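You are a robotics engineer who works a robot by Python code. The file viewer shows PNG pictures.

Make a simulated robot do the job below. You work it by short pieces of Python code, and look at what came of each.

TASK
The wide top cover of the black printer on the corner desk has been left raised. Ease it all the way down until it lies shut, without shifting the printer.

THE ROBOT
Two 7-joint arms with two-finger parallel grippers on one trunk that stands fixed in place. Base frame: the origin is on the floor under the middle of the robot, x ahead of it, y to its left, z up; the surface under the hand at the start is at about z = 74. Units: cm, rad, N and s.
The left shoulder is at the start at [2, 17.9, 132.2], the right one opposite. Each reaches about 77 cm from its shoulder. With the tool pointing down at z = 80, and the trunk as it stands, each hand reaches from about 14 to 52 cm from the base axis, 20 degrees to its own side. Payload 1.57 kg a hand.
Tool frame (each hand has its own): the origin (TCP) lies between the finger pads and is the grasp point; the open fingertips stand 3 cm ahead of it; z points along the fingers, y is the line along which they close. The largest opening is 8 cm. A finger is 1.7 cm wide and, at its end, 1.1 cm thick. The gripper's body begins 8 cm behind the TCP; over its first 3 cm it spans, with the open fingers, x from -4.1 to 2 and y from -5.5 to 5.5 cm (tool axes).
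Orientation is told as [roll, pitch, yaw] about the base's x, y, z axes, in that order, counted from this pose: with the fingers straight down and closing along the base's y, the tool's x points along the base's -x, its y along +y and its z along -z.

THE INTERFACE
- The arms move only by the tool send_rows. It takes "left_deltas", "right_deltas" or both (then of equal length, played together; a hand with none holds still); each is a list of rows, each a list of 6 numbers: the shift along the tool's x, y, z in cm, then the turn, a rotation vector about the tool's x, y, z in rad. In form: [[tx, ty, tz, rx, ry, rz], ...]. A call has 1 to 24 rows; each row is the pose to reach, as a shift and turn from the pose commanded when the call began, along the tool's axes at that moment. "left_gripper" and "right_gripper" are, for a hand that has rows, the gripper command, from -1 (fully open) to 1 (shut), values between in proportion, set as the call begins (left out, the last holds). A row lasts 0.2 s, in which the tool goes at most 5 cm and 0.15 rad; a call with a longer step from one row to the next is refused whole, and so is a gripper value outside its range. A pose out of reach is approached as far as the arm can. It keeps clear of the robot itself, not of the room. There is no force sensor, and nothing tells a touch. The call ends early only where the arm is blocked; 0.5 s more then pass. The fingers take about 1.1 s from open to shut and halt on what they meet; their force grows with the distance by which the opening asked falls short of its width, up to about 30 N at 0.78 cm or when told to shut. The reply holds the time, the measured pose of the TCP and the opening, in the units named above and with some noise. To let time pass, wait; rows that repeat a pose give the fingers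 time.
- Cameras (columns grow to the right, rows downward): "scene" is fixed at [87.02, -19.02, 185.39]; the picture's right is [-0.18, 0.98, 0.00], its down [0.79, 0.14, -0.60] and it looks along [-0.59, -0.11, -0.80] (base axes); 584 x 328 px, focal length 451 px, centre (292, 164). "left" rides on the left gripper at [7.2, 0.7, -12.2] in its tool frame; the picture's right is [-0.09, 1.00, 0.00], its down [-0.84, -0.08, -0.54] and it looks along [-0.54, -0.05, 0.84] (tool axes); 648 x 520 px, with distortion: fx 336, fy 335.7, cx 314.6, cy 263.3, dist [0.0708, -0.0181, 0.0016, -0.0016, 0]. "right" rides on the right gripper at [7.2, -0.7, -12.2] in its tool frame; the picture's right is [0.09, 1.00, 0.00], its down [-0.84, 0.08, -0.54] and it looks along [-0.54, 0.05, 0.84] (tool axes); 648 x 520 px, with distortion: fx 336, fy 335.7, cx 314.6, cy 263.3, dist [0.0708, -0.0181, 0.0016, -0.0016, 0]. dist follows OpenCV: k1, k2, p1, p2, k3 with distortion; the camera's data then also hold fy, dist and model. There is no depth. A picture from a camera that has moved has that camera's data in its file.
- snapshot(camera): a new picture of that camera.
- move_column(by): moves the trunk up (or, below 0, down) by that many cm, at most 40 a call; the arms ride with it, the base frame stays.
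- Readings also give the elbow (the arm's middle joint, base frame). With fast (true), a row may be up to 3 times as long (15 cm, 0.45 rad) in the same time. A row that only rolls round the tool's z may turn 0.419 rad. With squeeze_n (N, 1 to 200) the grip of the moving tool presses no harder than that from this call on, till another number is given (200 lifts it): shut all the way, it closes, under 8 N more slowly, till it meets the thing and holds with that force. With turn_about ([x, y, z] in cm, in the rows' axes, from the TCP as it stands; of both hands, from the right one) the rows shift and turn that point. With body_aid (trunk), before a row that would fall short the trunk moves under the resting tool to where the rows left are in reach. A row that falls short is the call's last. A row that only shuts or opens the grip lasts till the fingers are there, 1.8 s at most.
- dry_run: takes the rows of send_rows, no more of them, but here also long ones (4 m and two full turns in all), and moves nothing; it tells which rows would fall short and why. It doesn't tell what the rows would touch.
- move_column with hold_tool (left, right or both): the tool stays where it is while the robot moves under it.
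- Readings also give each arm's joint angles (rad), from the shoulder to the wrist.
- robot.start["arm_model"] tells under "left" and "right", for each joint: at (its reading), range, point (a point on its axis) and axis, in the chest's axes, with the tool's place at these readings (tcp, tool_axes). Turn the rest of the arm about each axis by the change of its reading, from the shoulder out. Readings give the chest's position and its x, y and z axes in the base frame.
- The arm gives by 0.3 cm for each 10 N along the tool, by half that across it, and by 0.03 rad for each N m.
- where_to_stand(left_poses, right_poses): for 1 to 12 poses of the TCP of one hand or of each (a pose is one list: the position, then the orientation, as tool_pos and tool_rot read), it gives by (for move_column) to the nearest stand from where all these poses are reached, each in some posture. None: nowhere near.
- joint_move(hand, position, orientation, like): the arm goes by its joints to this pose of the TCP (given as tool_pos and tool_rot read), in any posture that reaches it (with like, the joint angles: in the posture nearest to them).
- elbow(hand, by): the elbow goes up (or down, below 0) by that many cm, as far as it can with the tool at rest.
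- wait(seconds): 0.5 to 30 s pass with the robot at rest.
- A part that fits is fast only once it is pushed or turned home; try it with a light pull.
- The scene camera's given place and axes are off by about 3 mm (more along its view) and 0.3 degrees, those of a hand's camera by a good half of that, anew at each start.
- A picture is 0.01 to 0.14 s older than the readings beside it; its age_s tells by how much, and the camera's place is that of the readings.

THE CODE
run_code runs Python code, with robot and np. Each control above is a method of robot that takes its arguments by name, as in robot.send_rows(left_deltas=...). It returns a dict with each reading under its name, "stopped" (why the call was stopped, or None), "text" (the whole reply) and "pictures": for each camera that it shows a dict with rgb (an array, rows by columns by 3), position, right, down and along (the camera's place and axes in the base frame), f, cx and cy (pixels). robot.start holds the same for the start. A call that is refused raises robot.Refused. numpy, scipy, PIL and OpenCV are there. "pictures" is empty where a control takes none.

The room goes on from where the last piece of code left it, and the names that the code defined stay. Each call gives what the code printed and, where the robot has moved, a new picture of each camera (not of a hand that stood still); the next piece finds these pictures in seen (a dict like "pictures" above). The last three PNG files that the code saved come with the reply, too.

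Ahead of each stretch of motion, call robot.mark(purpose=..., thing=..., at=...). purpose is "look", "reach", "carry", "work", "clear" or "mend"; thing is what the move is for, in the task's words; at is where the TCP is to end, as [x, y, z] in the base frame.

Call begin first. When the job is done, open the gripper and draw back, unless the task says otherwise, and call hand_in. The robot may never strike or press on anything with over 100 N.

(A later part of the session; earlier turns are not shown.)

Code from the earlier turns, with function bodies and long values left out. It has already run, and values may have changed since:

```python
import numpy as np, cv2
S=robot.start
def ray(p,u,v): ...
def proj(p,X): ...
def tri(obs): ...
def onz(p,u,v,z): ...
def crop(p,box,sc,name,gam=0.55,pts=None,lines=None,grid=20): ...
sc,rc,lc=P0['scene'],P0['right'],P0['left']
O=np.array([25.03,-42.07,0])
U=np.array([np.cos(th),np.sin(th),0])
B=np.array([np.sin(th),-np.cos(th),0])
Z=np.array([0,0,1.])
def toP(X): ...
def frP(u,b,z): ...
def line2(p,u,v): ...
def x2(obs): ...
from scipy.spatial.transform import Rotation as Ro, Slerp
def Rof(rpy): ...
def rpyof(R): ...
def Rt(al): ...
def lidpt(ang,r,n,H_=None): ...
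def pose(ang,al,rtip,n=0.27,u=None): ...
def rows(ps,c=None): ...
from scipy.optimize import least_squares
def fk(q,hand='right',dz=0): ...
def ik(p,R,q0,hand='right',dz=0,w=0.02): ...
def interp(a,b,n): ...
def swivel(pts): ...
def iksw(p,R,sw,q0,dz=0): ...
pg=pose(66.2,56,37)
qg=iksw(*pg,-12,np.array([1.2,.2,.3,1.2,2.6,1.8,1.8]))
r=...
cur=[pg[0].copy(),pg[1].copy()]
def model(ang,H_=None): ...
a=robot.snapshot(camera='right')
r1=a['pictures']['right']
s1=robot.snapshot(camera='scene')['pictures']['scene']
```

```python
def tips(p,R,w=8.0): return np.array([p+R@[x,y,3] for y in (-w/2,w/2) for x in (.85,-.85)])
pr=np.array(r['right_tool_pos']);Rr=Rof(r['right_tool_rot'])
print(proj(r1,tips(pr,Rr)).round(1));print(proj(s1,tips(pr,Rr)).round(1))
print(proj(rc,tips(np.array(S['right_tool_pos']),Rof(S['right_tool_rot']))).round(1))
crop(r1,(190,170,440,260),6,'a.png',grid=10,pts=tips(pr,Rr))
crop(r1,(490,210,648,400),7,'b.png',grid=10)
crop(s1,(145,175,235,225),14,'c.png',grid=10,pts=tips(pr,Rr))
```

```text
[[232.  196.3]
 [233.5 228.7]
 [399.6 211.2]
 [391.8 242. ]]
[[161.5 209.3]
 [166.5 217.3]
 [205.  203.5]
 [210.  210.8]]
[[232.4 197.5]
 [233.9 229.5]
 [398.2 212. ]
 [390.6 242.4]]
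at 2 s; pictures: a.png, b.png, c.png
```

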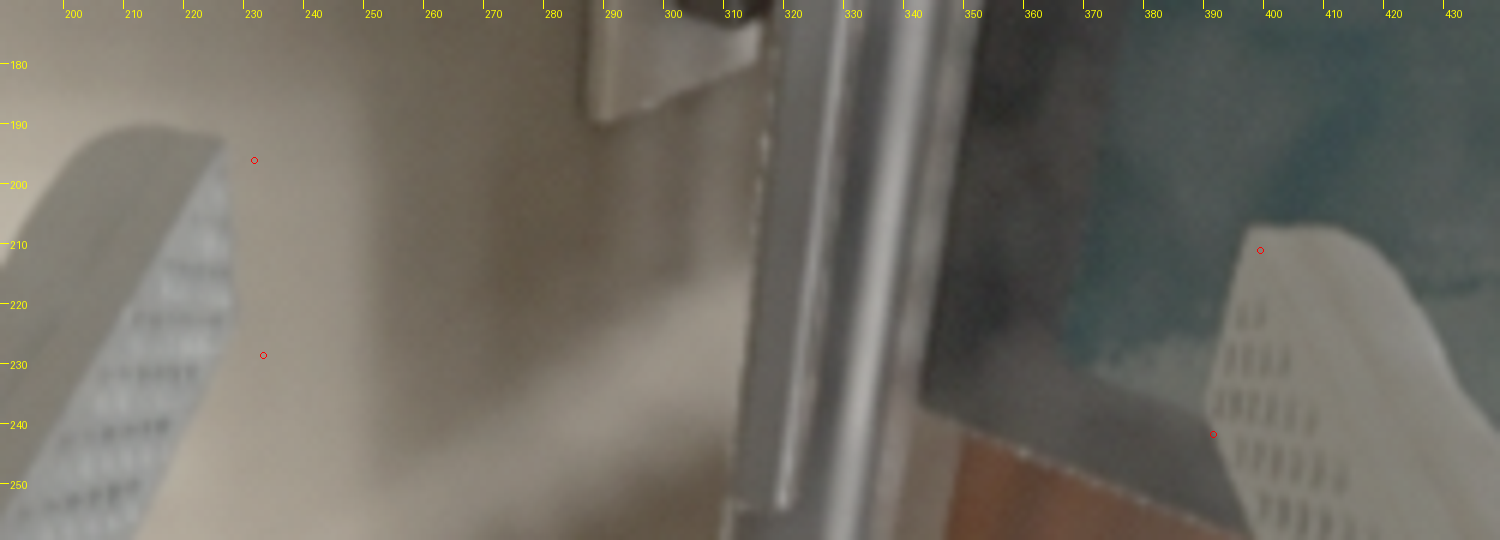

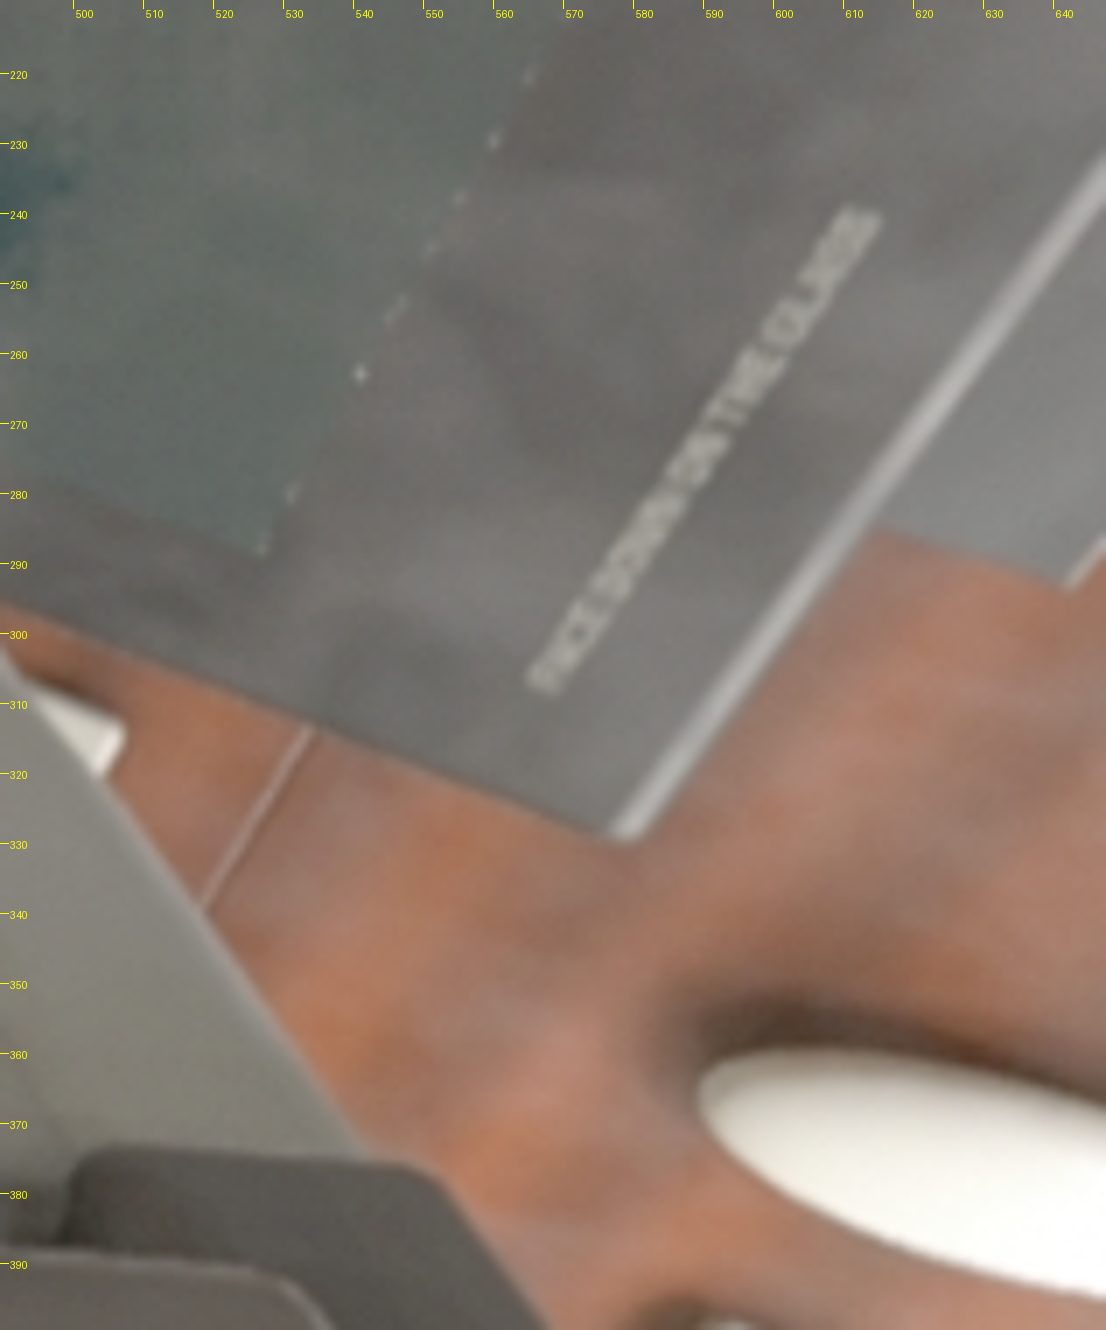

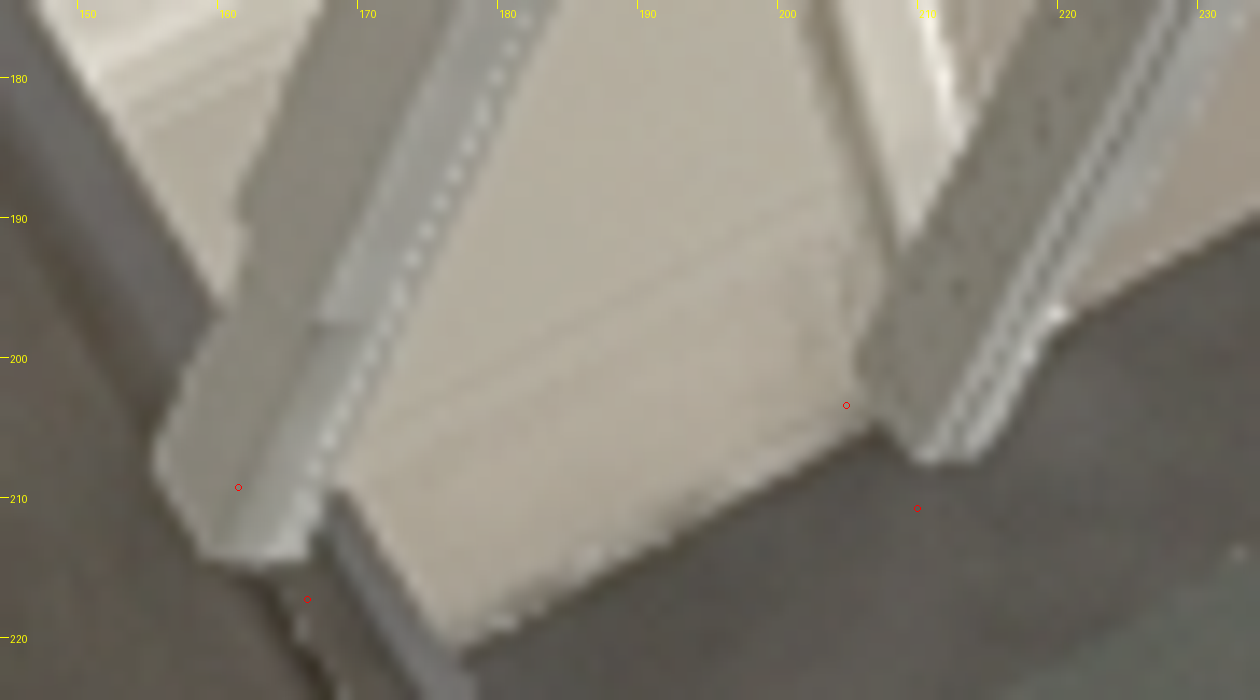

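```python
TL=tips(np.array(S['left_tool_pos']),Rof(S['left_tool_rot']),7.97);TR=tips(np.array(S['right_tool_pos']),Rof(S['right_tool_rot']))
print(proj(sc,TL).round(1),proj(sc,TR).round(1),proj(lc,TL).round(1))
crop(sc,(135,25,225,70),14,'a.png',grid=10,pts=TR)
crop(sc,(410,100,500,145),14,'b.png',grid=10,pts=TL)
crop(lc,(190,170,440,260),6,'c.png',grid=10,pts=TL)
```

```text
[[425.1 117.3]
 [425.1 125.8]
 [480.8 124.4]
 [481.6 133.1]] [[159.5  49.4]
 [155.9  56. ]
 [206.5  55. ]
 [203.4  61.8]] [[233.3 207.4]
 [240.9 238.3]
 [400.1 193. ]
 [398.4 225.5]]
at 2 s; pictures: a.png, b.png, c.png
```

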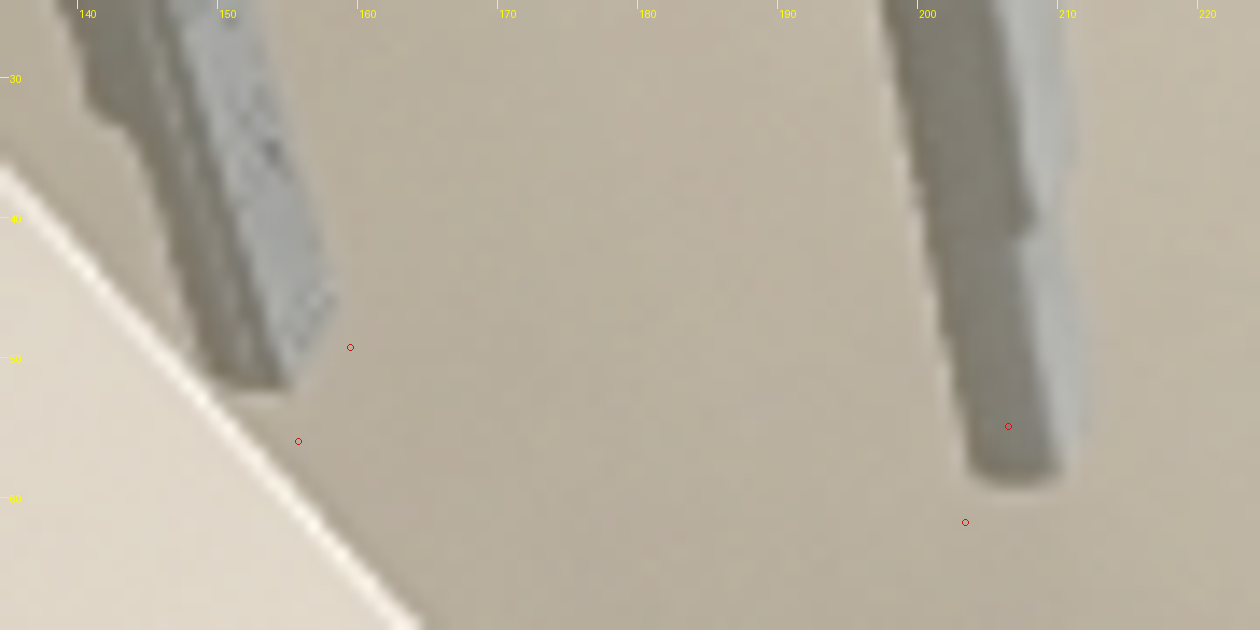

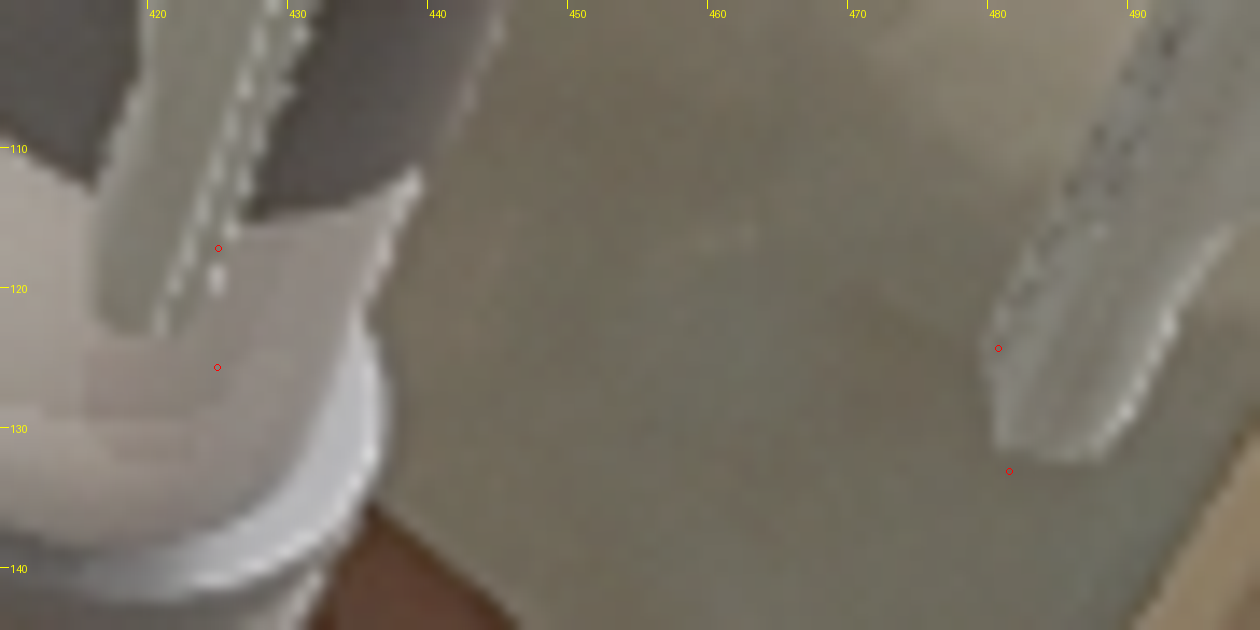

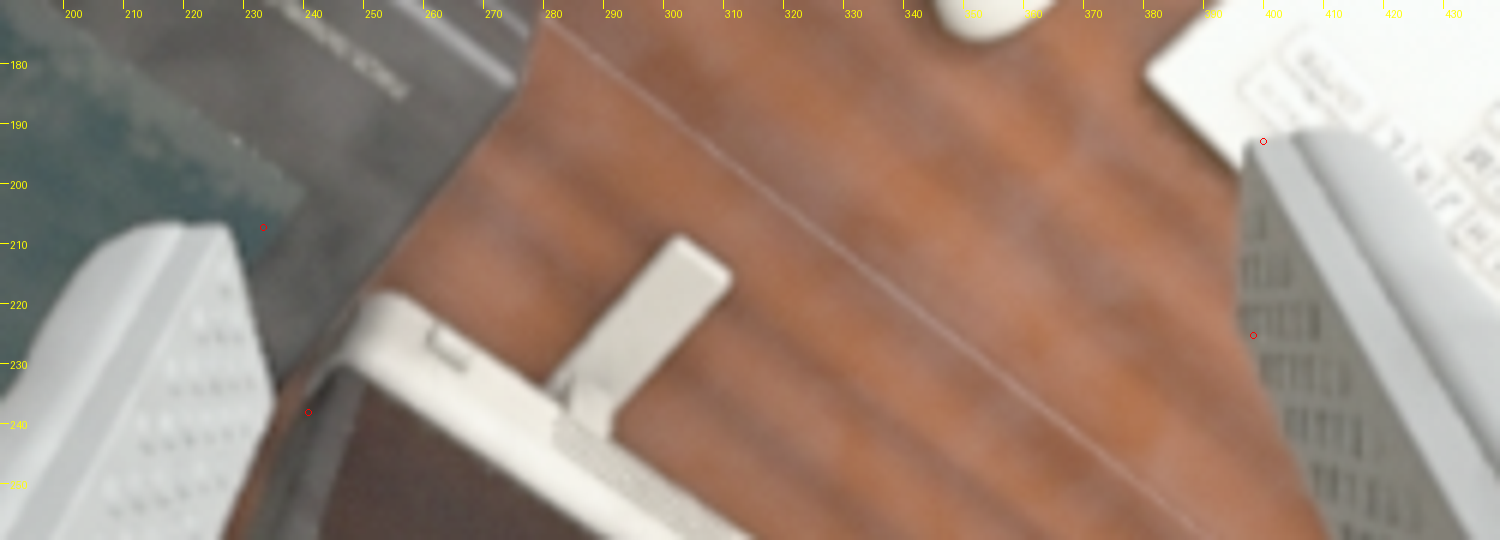

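```python
cams={'sc':(sc,0),'rc':(rc,1),'lc':(lc,2),'r1':(r1,1)}
OBS={
'ON':[('sc',243.2,191.7),('rc',348.5,62.5),('lc',43.3,26.3)],
'COPY':[('sc',251.8,203.2),('rc',363.5,84.3),('lc',73.7,48)],
'FL':[('sc',348,315.5),('rc',470,223),('lc',275,183),('r1',578.7,328.7)],
'FR':[('sc',246.5,184.5),('rc',351.5,38)],
'sun':[('sc',393.9,285.2),('rc',523,143.5),('lc',328,86.5)],
'gFL':[('lc',240,201),('r1',527,288.5)],
'gFR':[('sc',233,213.5),('lc',64,77)],
'gBL':[('rc',340,290),('r1',367,230.5)],
'gBR':[('rc',243,191),('lc',22,191)],
'tabL':[('sc',195.5,253),('rc',349.7,337),('lc',38,322.5),('r1',320,253.7)],
'tabR':[('sc',168.5,210),('rc',303.5,293.5),('r1',338.5,101)],
'txt0':[('sc',305,274.5),('rc',430.5,186.5),('lc',210.5,150),('r1',613,239.5)],
'txt1':[('sc',332.3,311.3),('rc',454,222.5),('lc',256.5,185),('r1',566.8,308)],
'tray':[('sc',354,303.5),('rc',471,178),('lc',284,135.5),('r1',642.5,293.5)],
'foot':[('lc',311.5,215.5),('r1',507.3,313.3)],
}
poses={'R0':(np.array(S['right_tool_pos']),Rof(S['right_tool_rot'])),'L0':(np.array(S['left_tool_pos']),Rof(S['left_tool_rot'])),'R1':(pr,Rr)}
TIP=[('r1','R1',1,-1,227,192.3),('r1','R1',-1,-1,229,222),('r1','R1',1,1,397.5,207),('r1','R1',-1,1,390,237),
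('rc','R0',1,-1,227,192.3),('rc','R0',-1,-1,229,222),('rc','R0',1,1,397.5,207),('rc','R0',-1,1,390,237),
('lc','L0',1,-1,227.5,207),('lc','L0',-1,-1,235.5,236.5),('lc','L0',1,1,397,193),('lc','L0',-1,1,395,222),
('sc','R1',-1,-1,166.5,214),('sc','R1',1,1,205.5,200.5),('sc','R1',-1,1,210,207.3),
('sc','R0',1,-1,158.5,46),('sc','R0',-1,-1,155.2,52.2),('sc','R0',-1,1,203.7,58.7),
('sc','L0',-1,-1,423,123.3),('sc','L0',1,1,479.5,124),('sc','L0',-1,1,480.7,131.8)]
def adj(p,d):
    M=np.stack([p['right'],p['down'],p['along']],1);q=dict(p);q['position']=p['position']+M@d[:3]
    M=M@Ro.from_rotvec(d[3:6]).as_matrix();q['right'],q['down'],q['along']=M.T;return q
names=list(OBS);X0=np.array([tri([(cams[c][0],u,v) for c,u,v in OBS[n]])[0] for n in names])
def unpack(x):
    D=x[:18].reshape(3,6);E=x[18:36].reshape(3,6);g=x[36:39];X=x[39:].reshape(-1,3)
    C={'sc':adj(sc,D[0]),'rc':adj(rc,D[1]+E[0]),'lc':adj(lc,D[2]+E[1]),'r1':adj(r1,D[1]+E[2])};return D,E,g,X,C
def res(x):
    D,E,g,X,C=unpack(x);o=[]
    for n,Xn in zip(names,X):
        for c,u,v in OBS[n]: o+=list((proj(C[c],Xn)[0]-[u,v])/0.6)
    for c,pn,sx,sy,u,v in TIP:
        p,R=poses[pn];o+=list((proj(C[c],p+R@[sx*(.8+g[0]),sy*(4+g[1]),3+g[2]])[0]-[u,v])/(0.8 if c=='sc' else 1.2))
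    o+=list(D[0]/[.3,.3,.5,.005,.005,.005])+list((D[1:]/[.17,.17,.25,.003,.003,.003]).ravel())+list((E/[.04,.04,.04,.0012,.0012,.0012]).ravel())+list(g/[.1,.1,.15])
    return np.array(o)
s=least_squares(res,np.r_[np.zeros(39),X0.ravel()],loss='soft_l1',f_scale=2,x_scale='jac');D,E,g,X,C=unpack(s.x)
np.set_printoptions(suppress=True,linewidth=160)
print(s.cost,D.round(4),E.round(4),g.round(2),sep='\n')
for n,Xn in zip(names,X): print(n,Xn.round(2),toP(Xn),[(c,(proj(C[c],Xn)[0]-[u,v]).round(1).tolist()) for c,u,v in OBS[n]])
```

```text
43.18083852946623
[[-0.1007 -0.1008 -0.3387 -0.0064  0.0032 -0.0044]
 [ 0.0784  0.2546 -0.0904 -0.0027  0.0044 -0.003 ]
 [ 0.1636  0.0926 -0.1257 -0.002   0.0025 -0.0016]]
[[-0.0082  0.0191  0.008  -0.0009  0.0003 -0.0002]
 [ 0.0082  0.005  -0.0031 -0.0003  0.0004 -0.0002]
 [ 0.0126 -0.0073 -0.0104  0.0005  0.0003 -0.0002]]
[-0.    0.08 -0.09]
ON [ 28.45 -41.81  90.3 ] [ 2.59  2.25 90.3 ] [('sc', [-0.1, -0.0]), ('rc', [0.2, -0.4]), ('lc', [-0.0, 0.4])]
COPY [ 31.2  -38.92  90.14] [ 6.58  2.17 90.14] [('sc', [0.0, -0.2]), ('rc', [-0.0, -0.2]), ('lc', [0.1, 0.2])]
FL [ 54.28 -12.47  89.4 ] [41.61  0.   89.4 ] [('sc', [-0.1, -0.2]), ('rc', [-0.3, 0.3]), ('lc', [0.4, 0.2]), ('r1', [0.2, -0.1])]
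FR [ 25.37 -41.75  89.07] [ 0.47  0.02 89.07] [('sc', [0.1, -0.0]), ('rc', [-0.1, 0.0])]
sun [40.38 -1.05 76.81] [ 39.97 -17.9   76.81] [('sc', [-0.0, 0.0]), ('rc', [0.1, -0.4]), ('lc', [-0.0, 0.3])]
gFL [ 57.05 -19.76  90.02] [38.38  7.1  90.02] [('lc', [0.0, 0.2]), ('r1', [0.1, -0.1])]
gFR [ 34.7  -42.74  89.41] [ 6.32  7.35 89.41] [('sc', [0.5, 0.6]), ('lc', [-0.4, -0.0])]
gBL [ 76.52 -36.04  86.14] [40.47 32.39 86.14] [('rc', [0.5, -0.3]), ('r1', [-0.4, -0.2])]
gBR [ 51.82 -59.07  89.72] [ 6.73 31.   89.72] [('rc', [-0.2, 1.2]), ('lc', [0.0, -1.1])]
tabL [ 59.15 -39.41 119.69] [ 25.87  22.41 119.69] [('sc', [0.2, -0.1]), ('rc', [0.4, 0.0]), ('lc', [0.1, 0.6]), ('r1', [0.1, -0.4])]
tabR [ 52.35 -46.39 119.61] [ 16.12  22.47 119.61] [('sc', [-0.2, -0.2]), ('rc', [-0.4, 0.1]), ('r1', [0.2, 0.1])]
txt0 [ 47.17 -22.94  89.82] [29.17  2.31 89.82] [('sc', [-0.1, 0.4]), ('rc', [-0.4, 0.1]), ('lc', [-0.1, 0.0]), ('r1', [0.3, 0.2])]
txt1 [ 54.18 -15.93  89.94] [39.09  2.37 89.94] [('sc', [-0.3, -0.2]), ('rc', [0.2, 0.1]), ('lc', [0.4, 0.2]), ('r1', [0.1, -0.2])]
tray [ 47.93 -10.63  79.73] [38.46 -5.8  79.73] [('sc', [0.2, 0.1]), ('rc', [0.3, 0.5]), ('lc', [-0.0, 0.1]), ('r1', [0.2, -0.4])]
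foot [68.01 -7.03 71.12] [55.13  5.95 71.12] [('lc', [-0.2, -7.1]), ('r1', [-0.9, 0.6])]
at 2 s; pictures: none, as the robot has not moved
```

```python
OBS.pop('foot');OBS.pop('gBL')
names=list(OBS);X0=np.array([tri([(cams[c][0],u,v) for c,u,v in OBS[n]])[0] for n in names])
s=least_squares(res,np.r_[np.zeros(39),X0.ravel()],loss='soft_l1',f_scale=2,x_scale='jac');D,E,g,X,C=unpack(s.x)
print(s.cost,D.round(4),g.round(2),sep='\n')
for n,Xn in zip(names,X): print(n,Xn.round(2),toP(Xn))
a_,b_,c_,d_=C['sc'],C['rc'],C['lc'],C['r1']
print('tab tip under',x2([(a_,196,253),(b_,330,319.5),(c_,38,323),(d_,331,180)]))
print('tab tip top',x2([(a_,192.3,253.7),(b_,330,325),(c_,35,326.5),(d_,318.5,180)]))
print('lid front under hl',x2([(b_,340,322),(c_,80,326),(d_,340.5,180)]))
print('lid front top',x2([(a_,197,270),(b_,290,289),(c_,98,346),(d_,331,60)]))
for o in [(a_,109.5,254),(a_,144,327),(b_,336,305),(b_,204,178),(c_,144,275),(c_,0,198),(d_,342.5,237),(d_,372,60)]:
    p,d=line2(*o);print([(z,round(float(p[0]+d[0]*(z-p[1])/d[1]),2)) for z in (89.5,90,90.5,91,92)])
print('back under',x2([(b_,336,305),(c_,144,275),(d_,342.5,237)]))
print('tab root scene',line2(a_,190.5,259.5),'left',line2(c_,43.5,319))
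crop(c_,(0,170,170,300),8,'a.png',grid=10,gam=.45)
crop(a_,(95,225,165,328),10,'b.png',grid=10,gam=.5)
crop(b_,(180,150,250,220),14,'c.png',grid=10,gam=.45)
```

```text
20.487086403226616
[[-0.1138 -0.1111 -0.3259 -0.0064  0.0034 -0.0045]
 [ 0.0655  0.2502 -0.0598 -0.0029  0.005  -0.0026]
 [ 0.1653  0.0778 -0.1341 -0.0029  0.0023 -0.001 ]]
[-0.    0.07 -0.09]
ON [ 28.47 -41.78  90.32] [ 2.62  2.25 90.32]
COPY [ 31.22 -38.89  90.17] [ 6.61  2.17 90.17]
FL [ 54.28 -12.47  89.45] [41.61  0.   89.45]
FR [ 25.4  -41.73  89.13] [ 0.5   0.03 89.13]
sun [40.42 -1.06 76.89] [ 39.99 -17.87  76.89]
gFL [ 57.04 -19.76  90.08] [38.37  7.09 90.08]
gFR [ 34.72 -42.71  89.45] [ 6.35  7.35 89.45]
gBR [ 51.81 -59.03  89.78] [ 6.76 30.97 89.78]
tabL [ 59.14 -39.41 119.71] [ 25.86  22.39 119.71]
tabR [ 52.35 -46.38 119.61] [ 16.13  22.46 119.61]
txt0 [ 47.18 -22.94  89.87] [29.17  2.31 89.87]
txt1 [ 54.18 -15.93  89.99] [39.09  2.37 89.99]
tray [ 47.93 -10.63  79.81] [38.46 -5.8  79.81]
tab tip under (array([ 22.37, 119.74]), [-0.01, 0.12, -0.0, -0.11])
tab tip top (array([ 22.95, 119.96]), [-0.04, 0.03, -0.05, 0.05])
lid front under hl (array([ 22.87, 117.43]), [0.07, 0.0, -0.07])
lid front top (array([ 23.62, 118.73]), [-0.11, 0.1, -0.15, 0.12])
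[(89.5, 36.23), (90, 36.19), (90.5, 36.15), (91, 36.11), (92, 36.02)]
[(89.5, 36.56), (90, 36.52), (90.5, 36.47), (91, 36.43), (92, 36.34)]
[(89.5, 34.7), (90, 34.46), (90.5, 34.22), (91, 33.99), (92, 33.51)]
[(89.5, 34.67), (90, 34.43), (90.5, 34.2), (91, 33.96), (92, 33.49)]
[(89.5, 35.72), (90, 35.26), (90.5, 34.8), (91, 34.34), (92, 33.41)]
[(89.5, 35.45), (90, 34.99), (90.5, 34.53), (91, 34.07), (92, 33.15)]
[(89.5, 35.27), (90, 35.03), (90.5, 34.79), (91, 34.55), (92, 34.07)]
[(89.5, 35.2), (90, 34.96), (90.5, 34.73), (91, 34.49), (92, 34.01)]
back under (array([34.19, 91.16]), [-0.25, -0.0, 0.26])
tab root scene (array([ 28.06, 185.72]), array([-0.06752479, -0.9977176 ])) left (array([-21.88, 151.72]), array([ 0.80362129, -0.59514101]))
at 2 s; pictures: a.png, b.png, c.png
```

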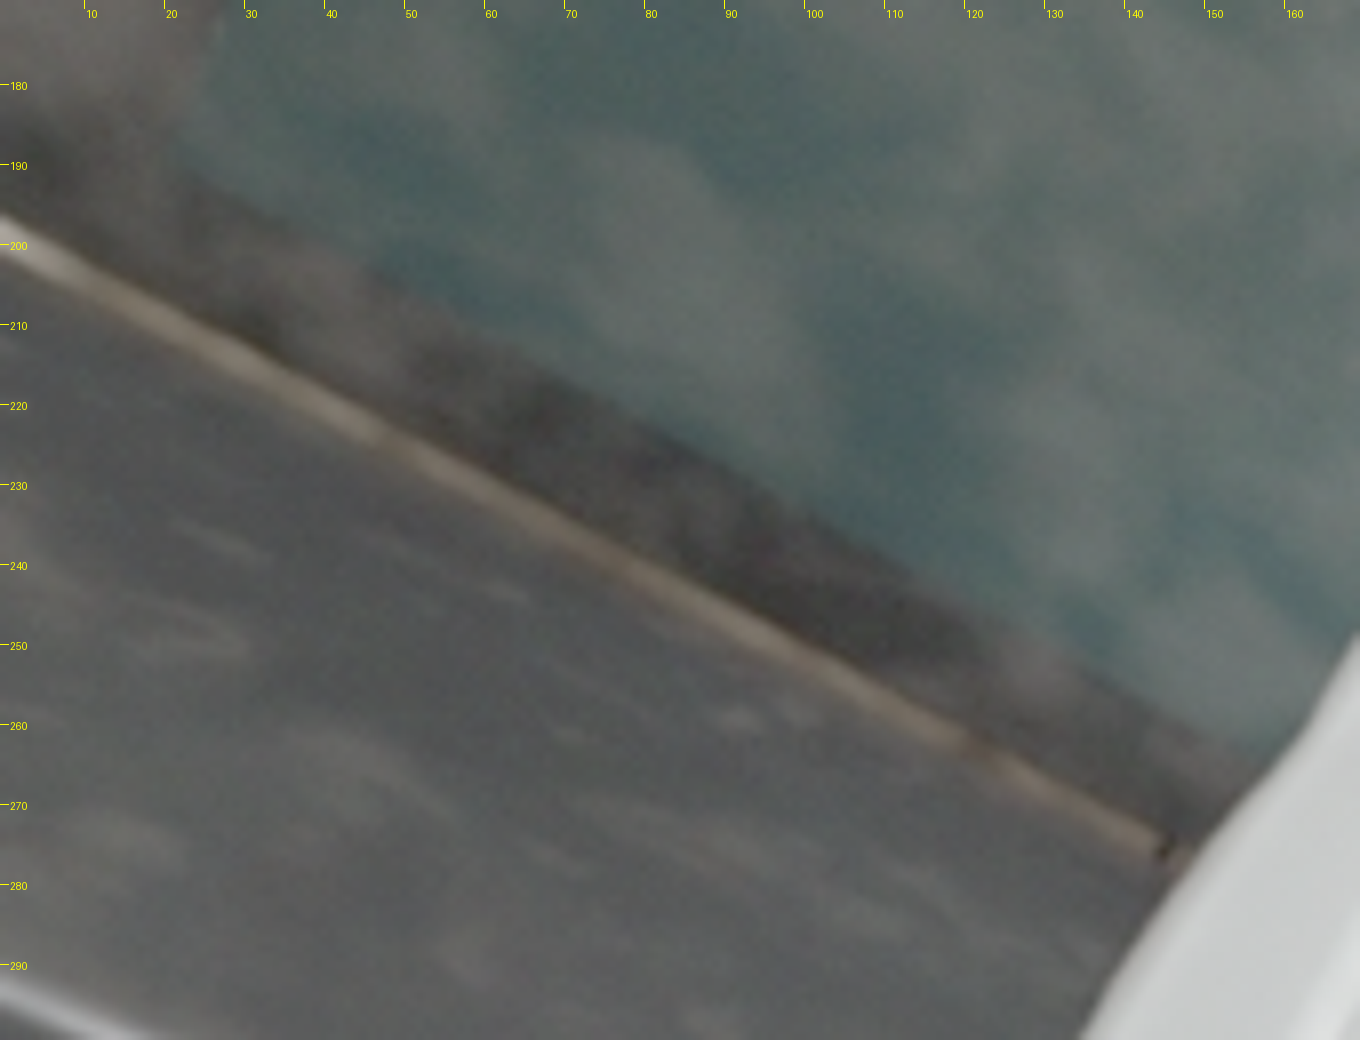

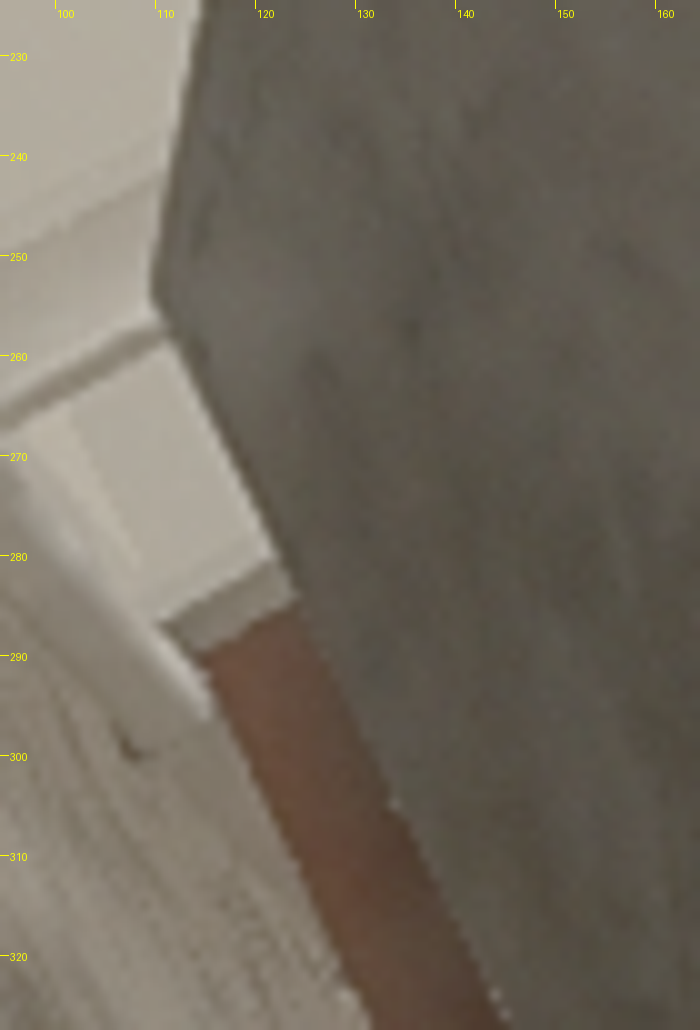

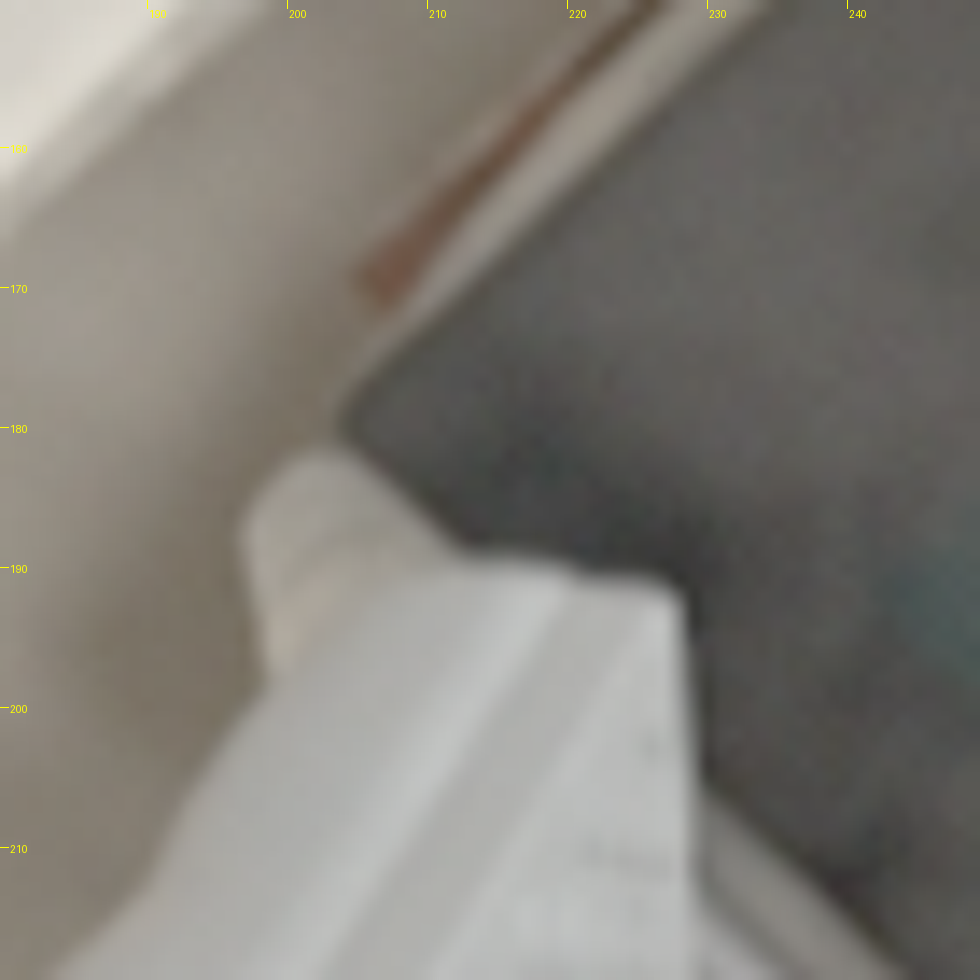

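```python
print('lid back corner',tri([(a_,109.7,253.5),(b_,197,186)]),toP(tri([(a_,109.7,253.5),(b_,197,186)])[0]))
print('printer back',x2([(b_,204,180),(c_,0,196.5),(c_,144,273.7),(d_,342.5,237)]))
# silhouettes: (cam,u,v, corner (end 0 back/1 front, side -1 under/+1 top))
SIL=[(b_,203.5,182,0,-1),(b_,235,217,0,-1),(c_,0,200.5,0,-1),(c_,144,277.3,0,-1),(a_,110,255.5,0,1),(a_,144,327,0,1),(b_,290,289,1,1),(c_,98,346,1,1),(c_,60,330,1,1),(d_,331.3,60,1,1),(d_,307,280,1,1),(a_,209,273,1,-1),(a_,162,200,1,-1)]
def slab(x):
    b0,z0,th_,L,T,rho=x;e=np.array([-np.cos(th_),np.sin(th_)]);n=np.array([np.sin(th_),np.cos(th_)]);o=[]
    ctr=np.array([b0,z0])+e*L/2
    for cam,u,v,en,sd in SIL:
        p,d=line2(cam,u,v);c=np.array([b0,z0])+e*(rho if en==0 else L-rho)+n*sd*(T/2-rho)
        m=np.array([-d[1],d[0]]);m*=np.sign(m@(n*sd))
        o.append(((p-c)@m-rho)/0.08)
    return np.r_[o,(rho-.5)/.15]
f=least_squares(slab,[35.1,90.6,1.155,30.2,1.8,.5]);print(f.x.round(3),np.degrees(f.x[2]),(f.fun*.08).round(2))
print(np.sqrt(np.diag(np.linalg.inv(f.jac.T@f.jac))).round(3))
```

```text
lid back corner (array([ 50.81, -67.18,  91.38]), [array([ 0., -0.]), array([-0., -0.])]) [ 0.25 35.99 91.38]
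printer back (array([34.97, 89.82]), [-0.13, -0.1, 0.1, 0.13])
[35.755 90.971  1.134 30.466  1.571  0.481] 65.00162601841592 [ 0.22 -0.51  0.2  -0.02 -0.2   0.07  0.07 -0.11 -0.11  0.08  0.16  0.18 -0.04 -0.01]
[0.094 0.227 0.002 0.39  0.115 0.15 ]
at 2 s; pictures: none, as the robot has not moved
```

```python
H=np.array([35.2,90.3]);T0=np.array([22.66,119.85]);A0=65.0;UC=21.0
def tabtip(ang,H_=None):
    h=H if H_ is None else H_
    a=np.radians(A0-ang);v=T0-h;return h+np.array([v[0]*np.cos(a)-v[1]*np.sin(a),v[0]*np.sin(a)+v[1]*np.cos(a)])
def alpha(ang): return 25+(58-25)*ang/65
def fork(ang,d=1.05,al=None,H_=None):
    al=alpha(ang) if al is None else al;R=Rt(al);dl=np.radians(al-ang)
    return frP(UC,*tabtip(ang,H_))+R[:,2]*(d-2.92)-R[:,1]*(0.5*d*np.tan(dl)),R
print(tabtip(0),Rt(25)[:,1])
def ease(n): t=np.linspace(0,1,n+1)[1:];return t*t*(3-2*t)
def blend(a,b,ts):
    sl=Slerp([0,1],Ro.from_matrix([a[1],b[1]]));return [(a[0]+(b[0]-a[0])*t,sl(t).as_matrix()) for t in ts]
def go(path,**k):
    global cur
    r=robot.send_rows(right_deltas=rows(path),**k);cur=[path[-1][0].copy(),path[-1][1].copy()]
    print(r['stopped'],r['time_s'],'pos',r['right_tool_pos'],'cmd',cur[0].round(2),'rot',r['right_tool_rot'],rpyof(cur[1]).round(3),'w',r['right_width'],'q',r['right_joint angles'],'elb',r['right_elbow'],'chest',r['chest position'])
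    return r
tg=fork(65)
robot.mark(purpose="reach",thing="tab of the printer's top cover",at=[float(v) for v in tg[0]])
r=go(blend(cur,tg,ease(7)),right_gripper=0.625)
def tabmodel(ang,H_=None):
    a=np.radians(ang);e=np.array([-np.cos(a),np.sin(a)]);n=np.array([np.sin(a),np.cos(a)]);t=tabtip(ang,H_);L=[]
    for sn in (-.31,.31):
        q=t+n*sn;q2=q-1.5*e
        L+=[(frP(16.1,*q),frP(25.9,*q)),(frP(16.1,*q),frP(16.1,*q2)),(frP(25.9,*q),frP(25.9,*q2))]
    return L
def look():
    rr=adj(robot.snapshot(camera='right')['pictures']['right'],D[1]);ss=adj(robot.snapshot(camera='scene')['pictures']['scene'],D[0]);return rr,ss
r2,s2=look()
crop(r2,(250,60,400,330),5,'a.png',grid=10,lines=tabmodel(65))
crop(s2,(140,170,240,280),10,'b.png',grid=10,lines=tabmodel(65))
```

```text
[ 3.11897189 91.42326998] [-0.30065614  0.29700519 -0.90630779]
None 4.0 pos [55.25, -42.25, 121.47] cmd [ 55.17 -42.32 121.4 ] rot [-0.558, -0.001, 0.79] [-0.559  0.     0.792] w 1.46 q [1.333, -0.115, 0.89, 1.253, 2.133, 1.529, 1.443] elb [30.62, -16.5, 127.22] chest [0.02, -0.13, 132.39]
at 4 s; pictures: scene, right, a.png, b.png
```

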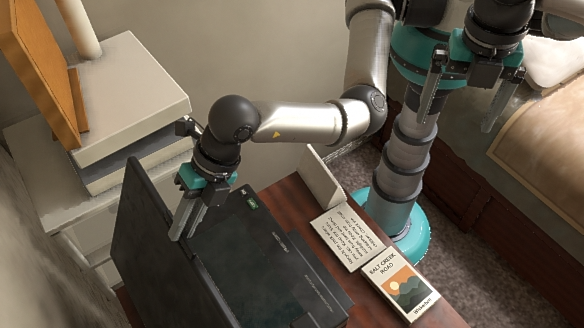

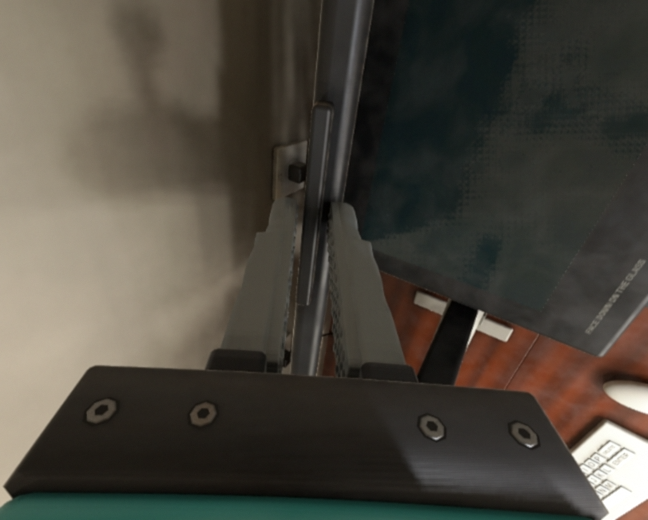

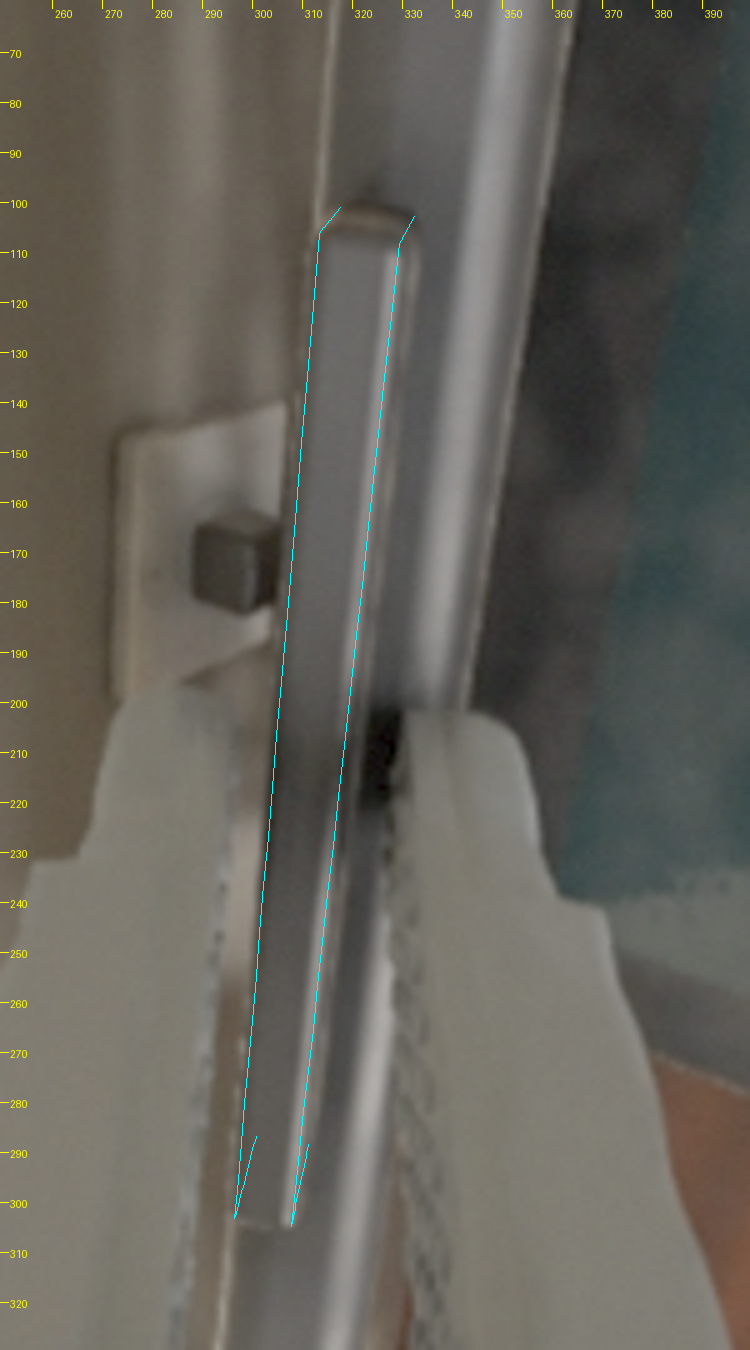

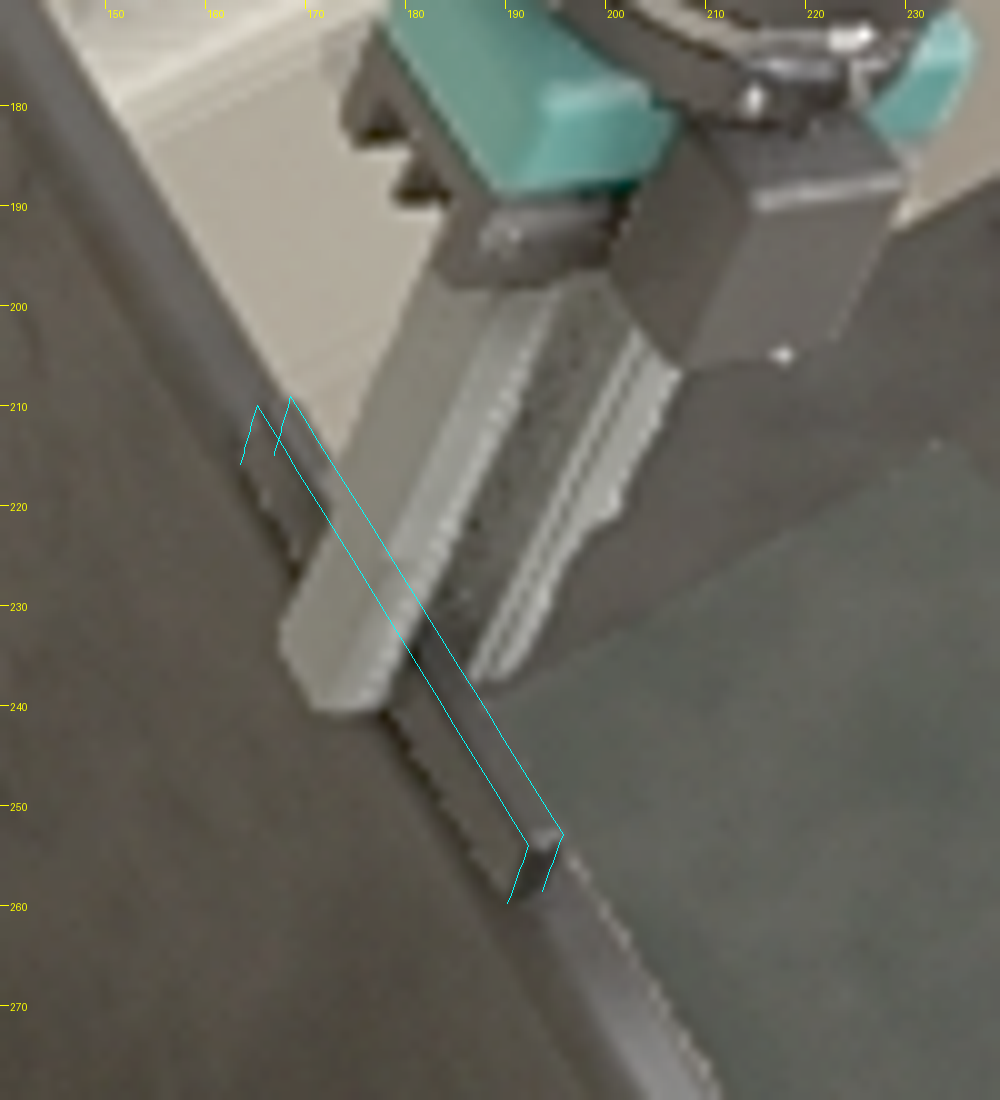

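```python
dr=robot.dry_run(right_deltas=rows([fork(a) for a in np.linspace(62,0.5,22)]))['text'];print(dr)
if 'every row' in dr:
    robot.mark(purpose="work",thing="printer's top cover",at=[float(v) for v in fork(0.7)[0]])
    r=go([fork(65-33*t) for t in ease(15)])
    r3,s3=look()
    crop(r3,(250,60,400,330),5,'a.png',grid=10,lines=tabmodel(32))
    crop(s3,(190,170,320,300),8,'b.png',grid=10,lines=tabmodel(32))
```

```text
every row is in reach
None 7.7 pos [44.96, -32.15, 109.76] cmd [ 44.94 -32.22 109.55] rot [-0.85, -0.001, 0.791] [-0.851  0.     0.792] w 1.47 q [0.353, -0.18, 0.243, 2.089, 2.525, 1.546, 1.815] elb [14.6, -13.21, 106.24] chest [0.07, 0.09, 132.23]
at 8 s; pictures: scene, right, a.png, b.png
```

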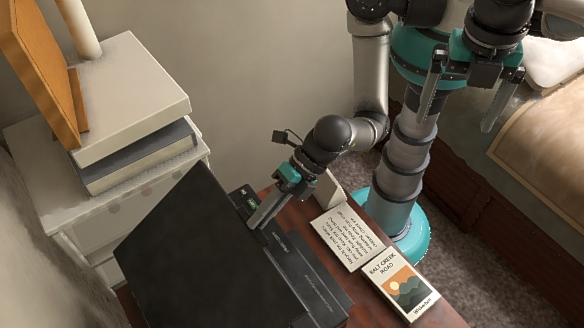

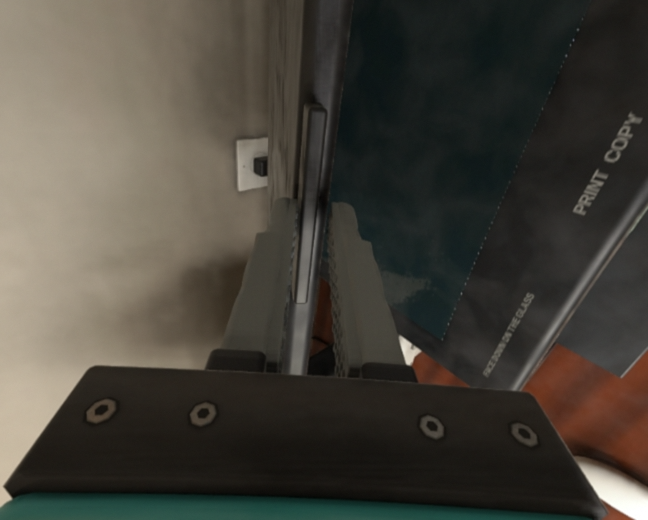

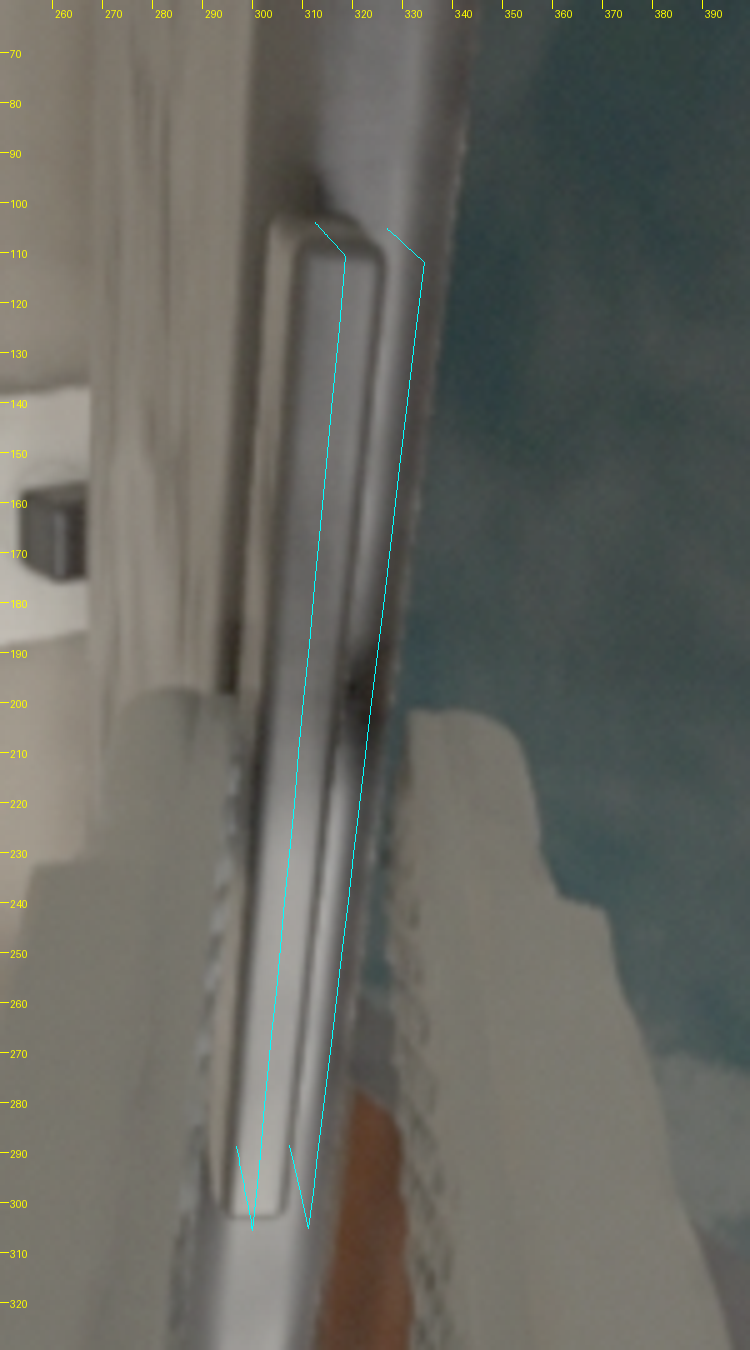

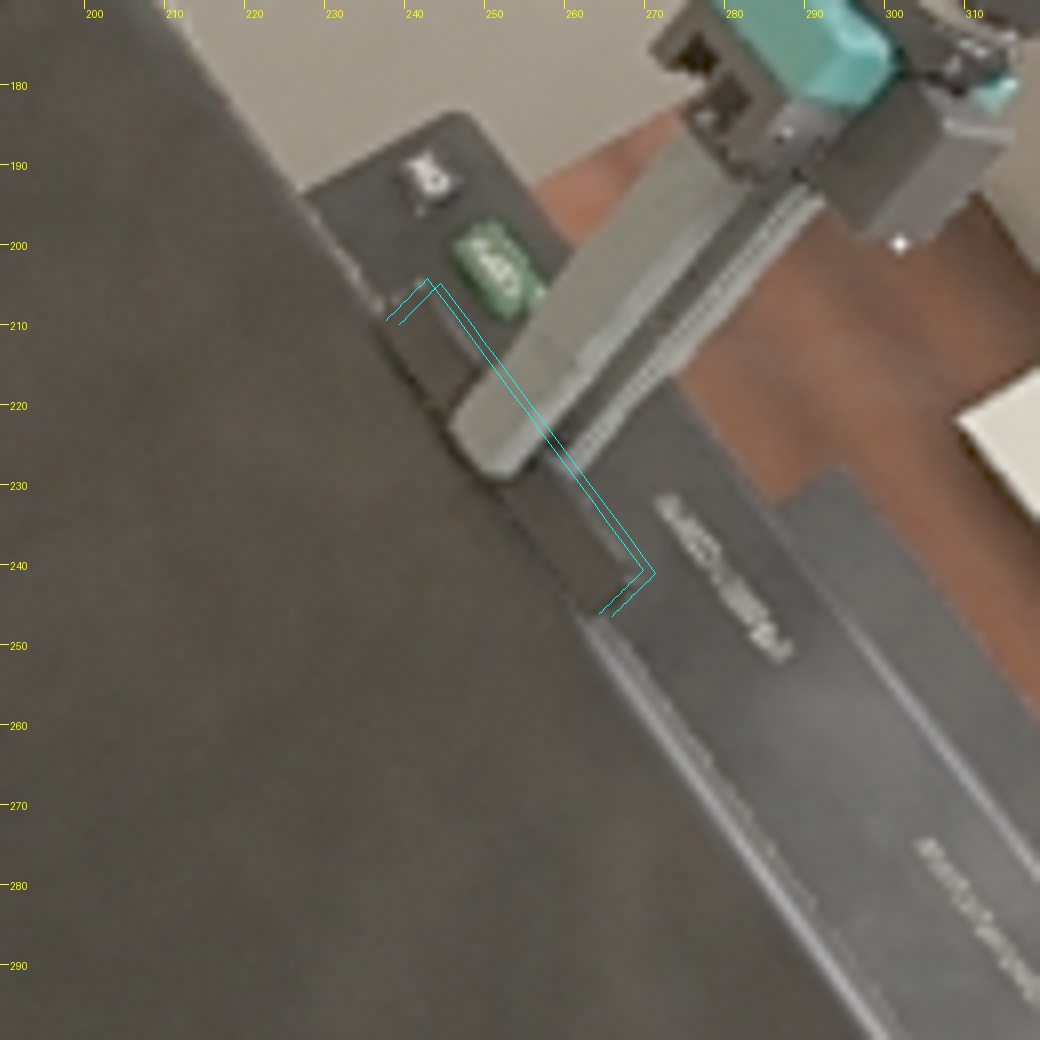

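```python
def onu(p,u,v,uu):
    o,d=ray(p,u,v);t=(uu-(o-O)@U)/(d@U);return toP(o+t*d)[1:]
def meas(p,near,far):
    # near/far: centres of the tab's tip face ends
    o=toP(p['position']);dn=ray(p,*near)[1];df=ray(p,*far)[1]
    f=lambda d:np.array([d@U,d@B,d@Z]);dn,df=f(dn),f(df)
    sn=dn[0]/np.hypot(*dn[1:]);sf=df[0]/np.hypot(*df[1:]);rho=9.8/(sf-sn)
    m=(dn[1:]/np.hypot(*dn[1:])+df[1:]/np.hypot(*df[1:]))/2
    return (o[1:]+rho*m).round(2),'u',round(o[0]+rho*sn,2),'by far end',onu(p,*far,25.9)
print('65',meas(r2,(321.5,107),(302.3,304.5)),T0)
m3=meas(r3,(317.5,110),(301,303));print('32',m3)
print(np.linalg.norm(m3[0]-H),np.linalg.norm(m3[-1]-H),np.linalg.norm(T0-H))
print('scene x hand',x2([(s3,268.5,241),(r3,295.5,302.5)]),x2([(s3,242,205),(r3,309.5,109)]))
print('txt in r3',proj(r3,X[[names.index('txt0'),names.index('txt1')]]).round(1))
def press(ang,al,s=1.1,w=1.47,dn=0):
    a=np.radians(ang);e=np.array([-np.cos(a),np.sin(a)]);n=np.array([np.sin(a),np.cos(a)])
    E_=tabtip(ang)-s*e+(0.31-dn)*n;R=Rt(al)
    return frP(UC,*E_)-2.92*R[:,2]+R[:,1]*w/2,R
print(press(32.6,41.2)[0].round(2),cur[0].round(2),r['right_tool_pos'])
print(robot.dry_run(right_deltas=rows([press(a,41.2) for a in np.linspace(30,6,8)]+[press(6*(1-t),41.2+22*t) for t in np.linspace(0.1,1.1,8)]))['text'])
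crop(r3,(420,100,648,400),4,'a.png',grid=20,pts=X[[names.index('txt0'),names.index('txt1'),names.index('gFL')]])
```

```text
65 (array([ 22.62, 119.89]), 'u', np.float64(16.09), 'by far end', array([ 22.63, 119.88])) [ 22.66 119.85]
32 (array([  8.94, 108.34]), 'u', np.float64(16.12), 'by far end', array([  8.9 , 108.33]))
31.859522909171137 31.886845250040025 32.100686908538265
scene x hand (array([  9.03, 108.62]), [-0.0, -0.0]) (array([  9.04, 108.73]), [0.0, 0.0])
txt in r3 [[528.6 294.3]
 [481.9 375.9]]
[ 44.9  -32.18 109.57] [ 44.94 -32.22 109.55] [44.96, -32.15, 109.76]
every row is in reach
at 8 s; pictures: scene, a.png
```

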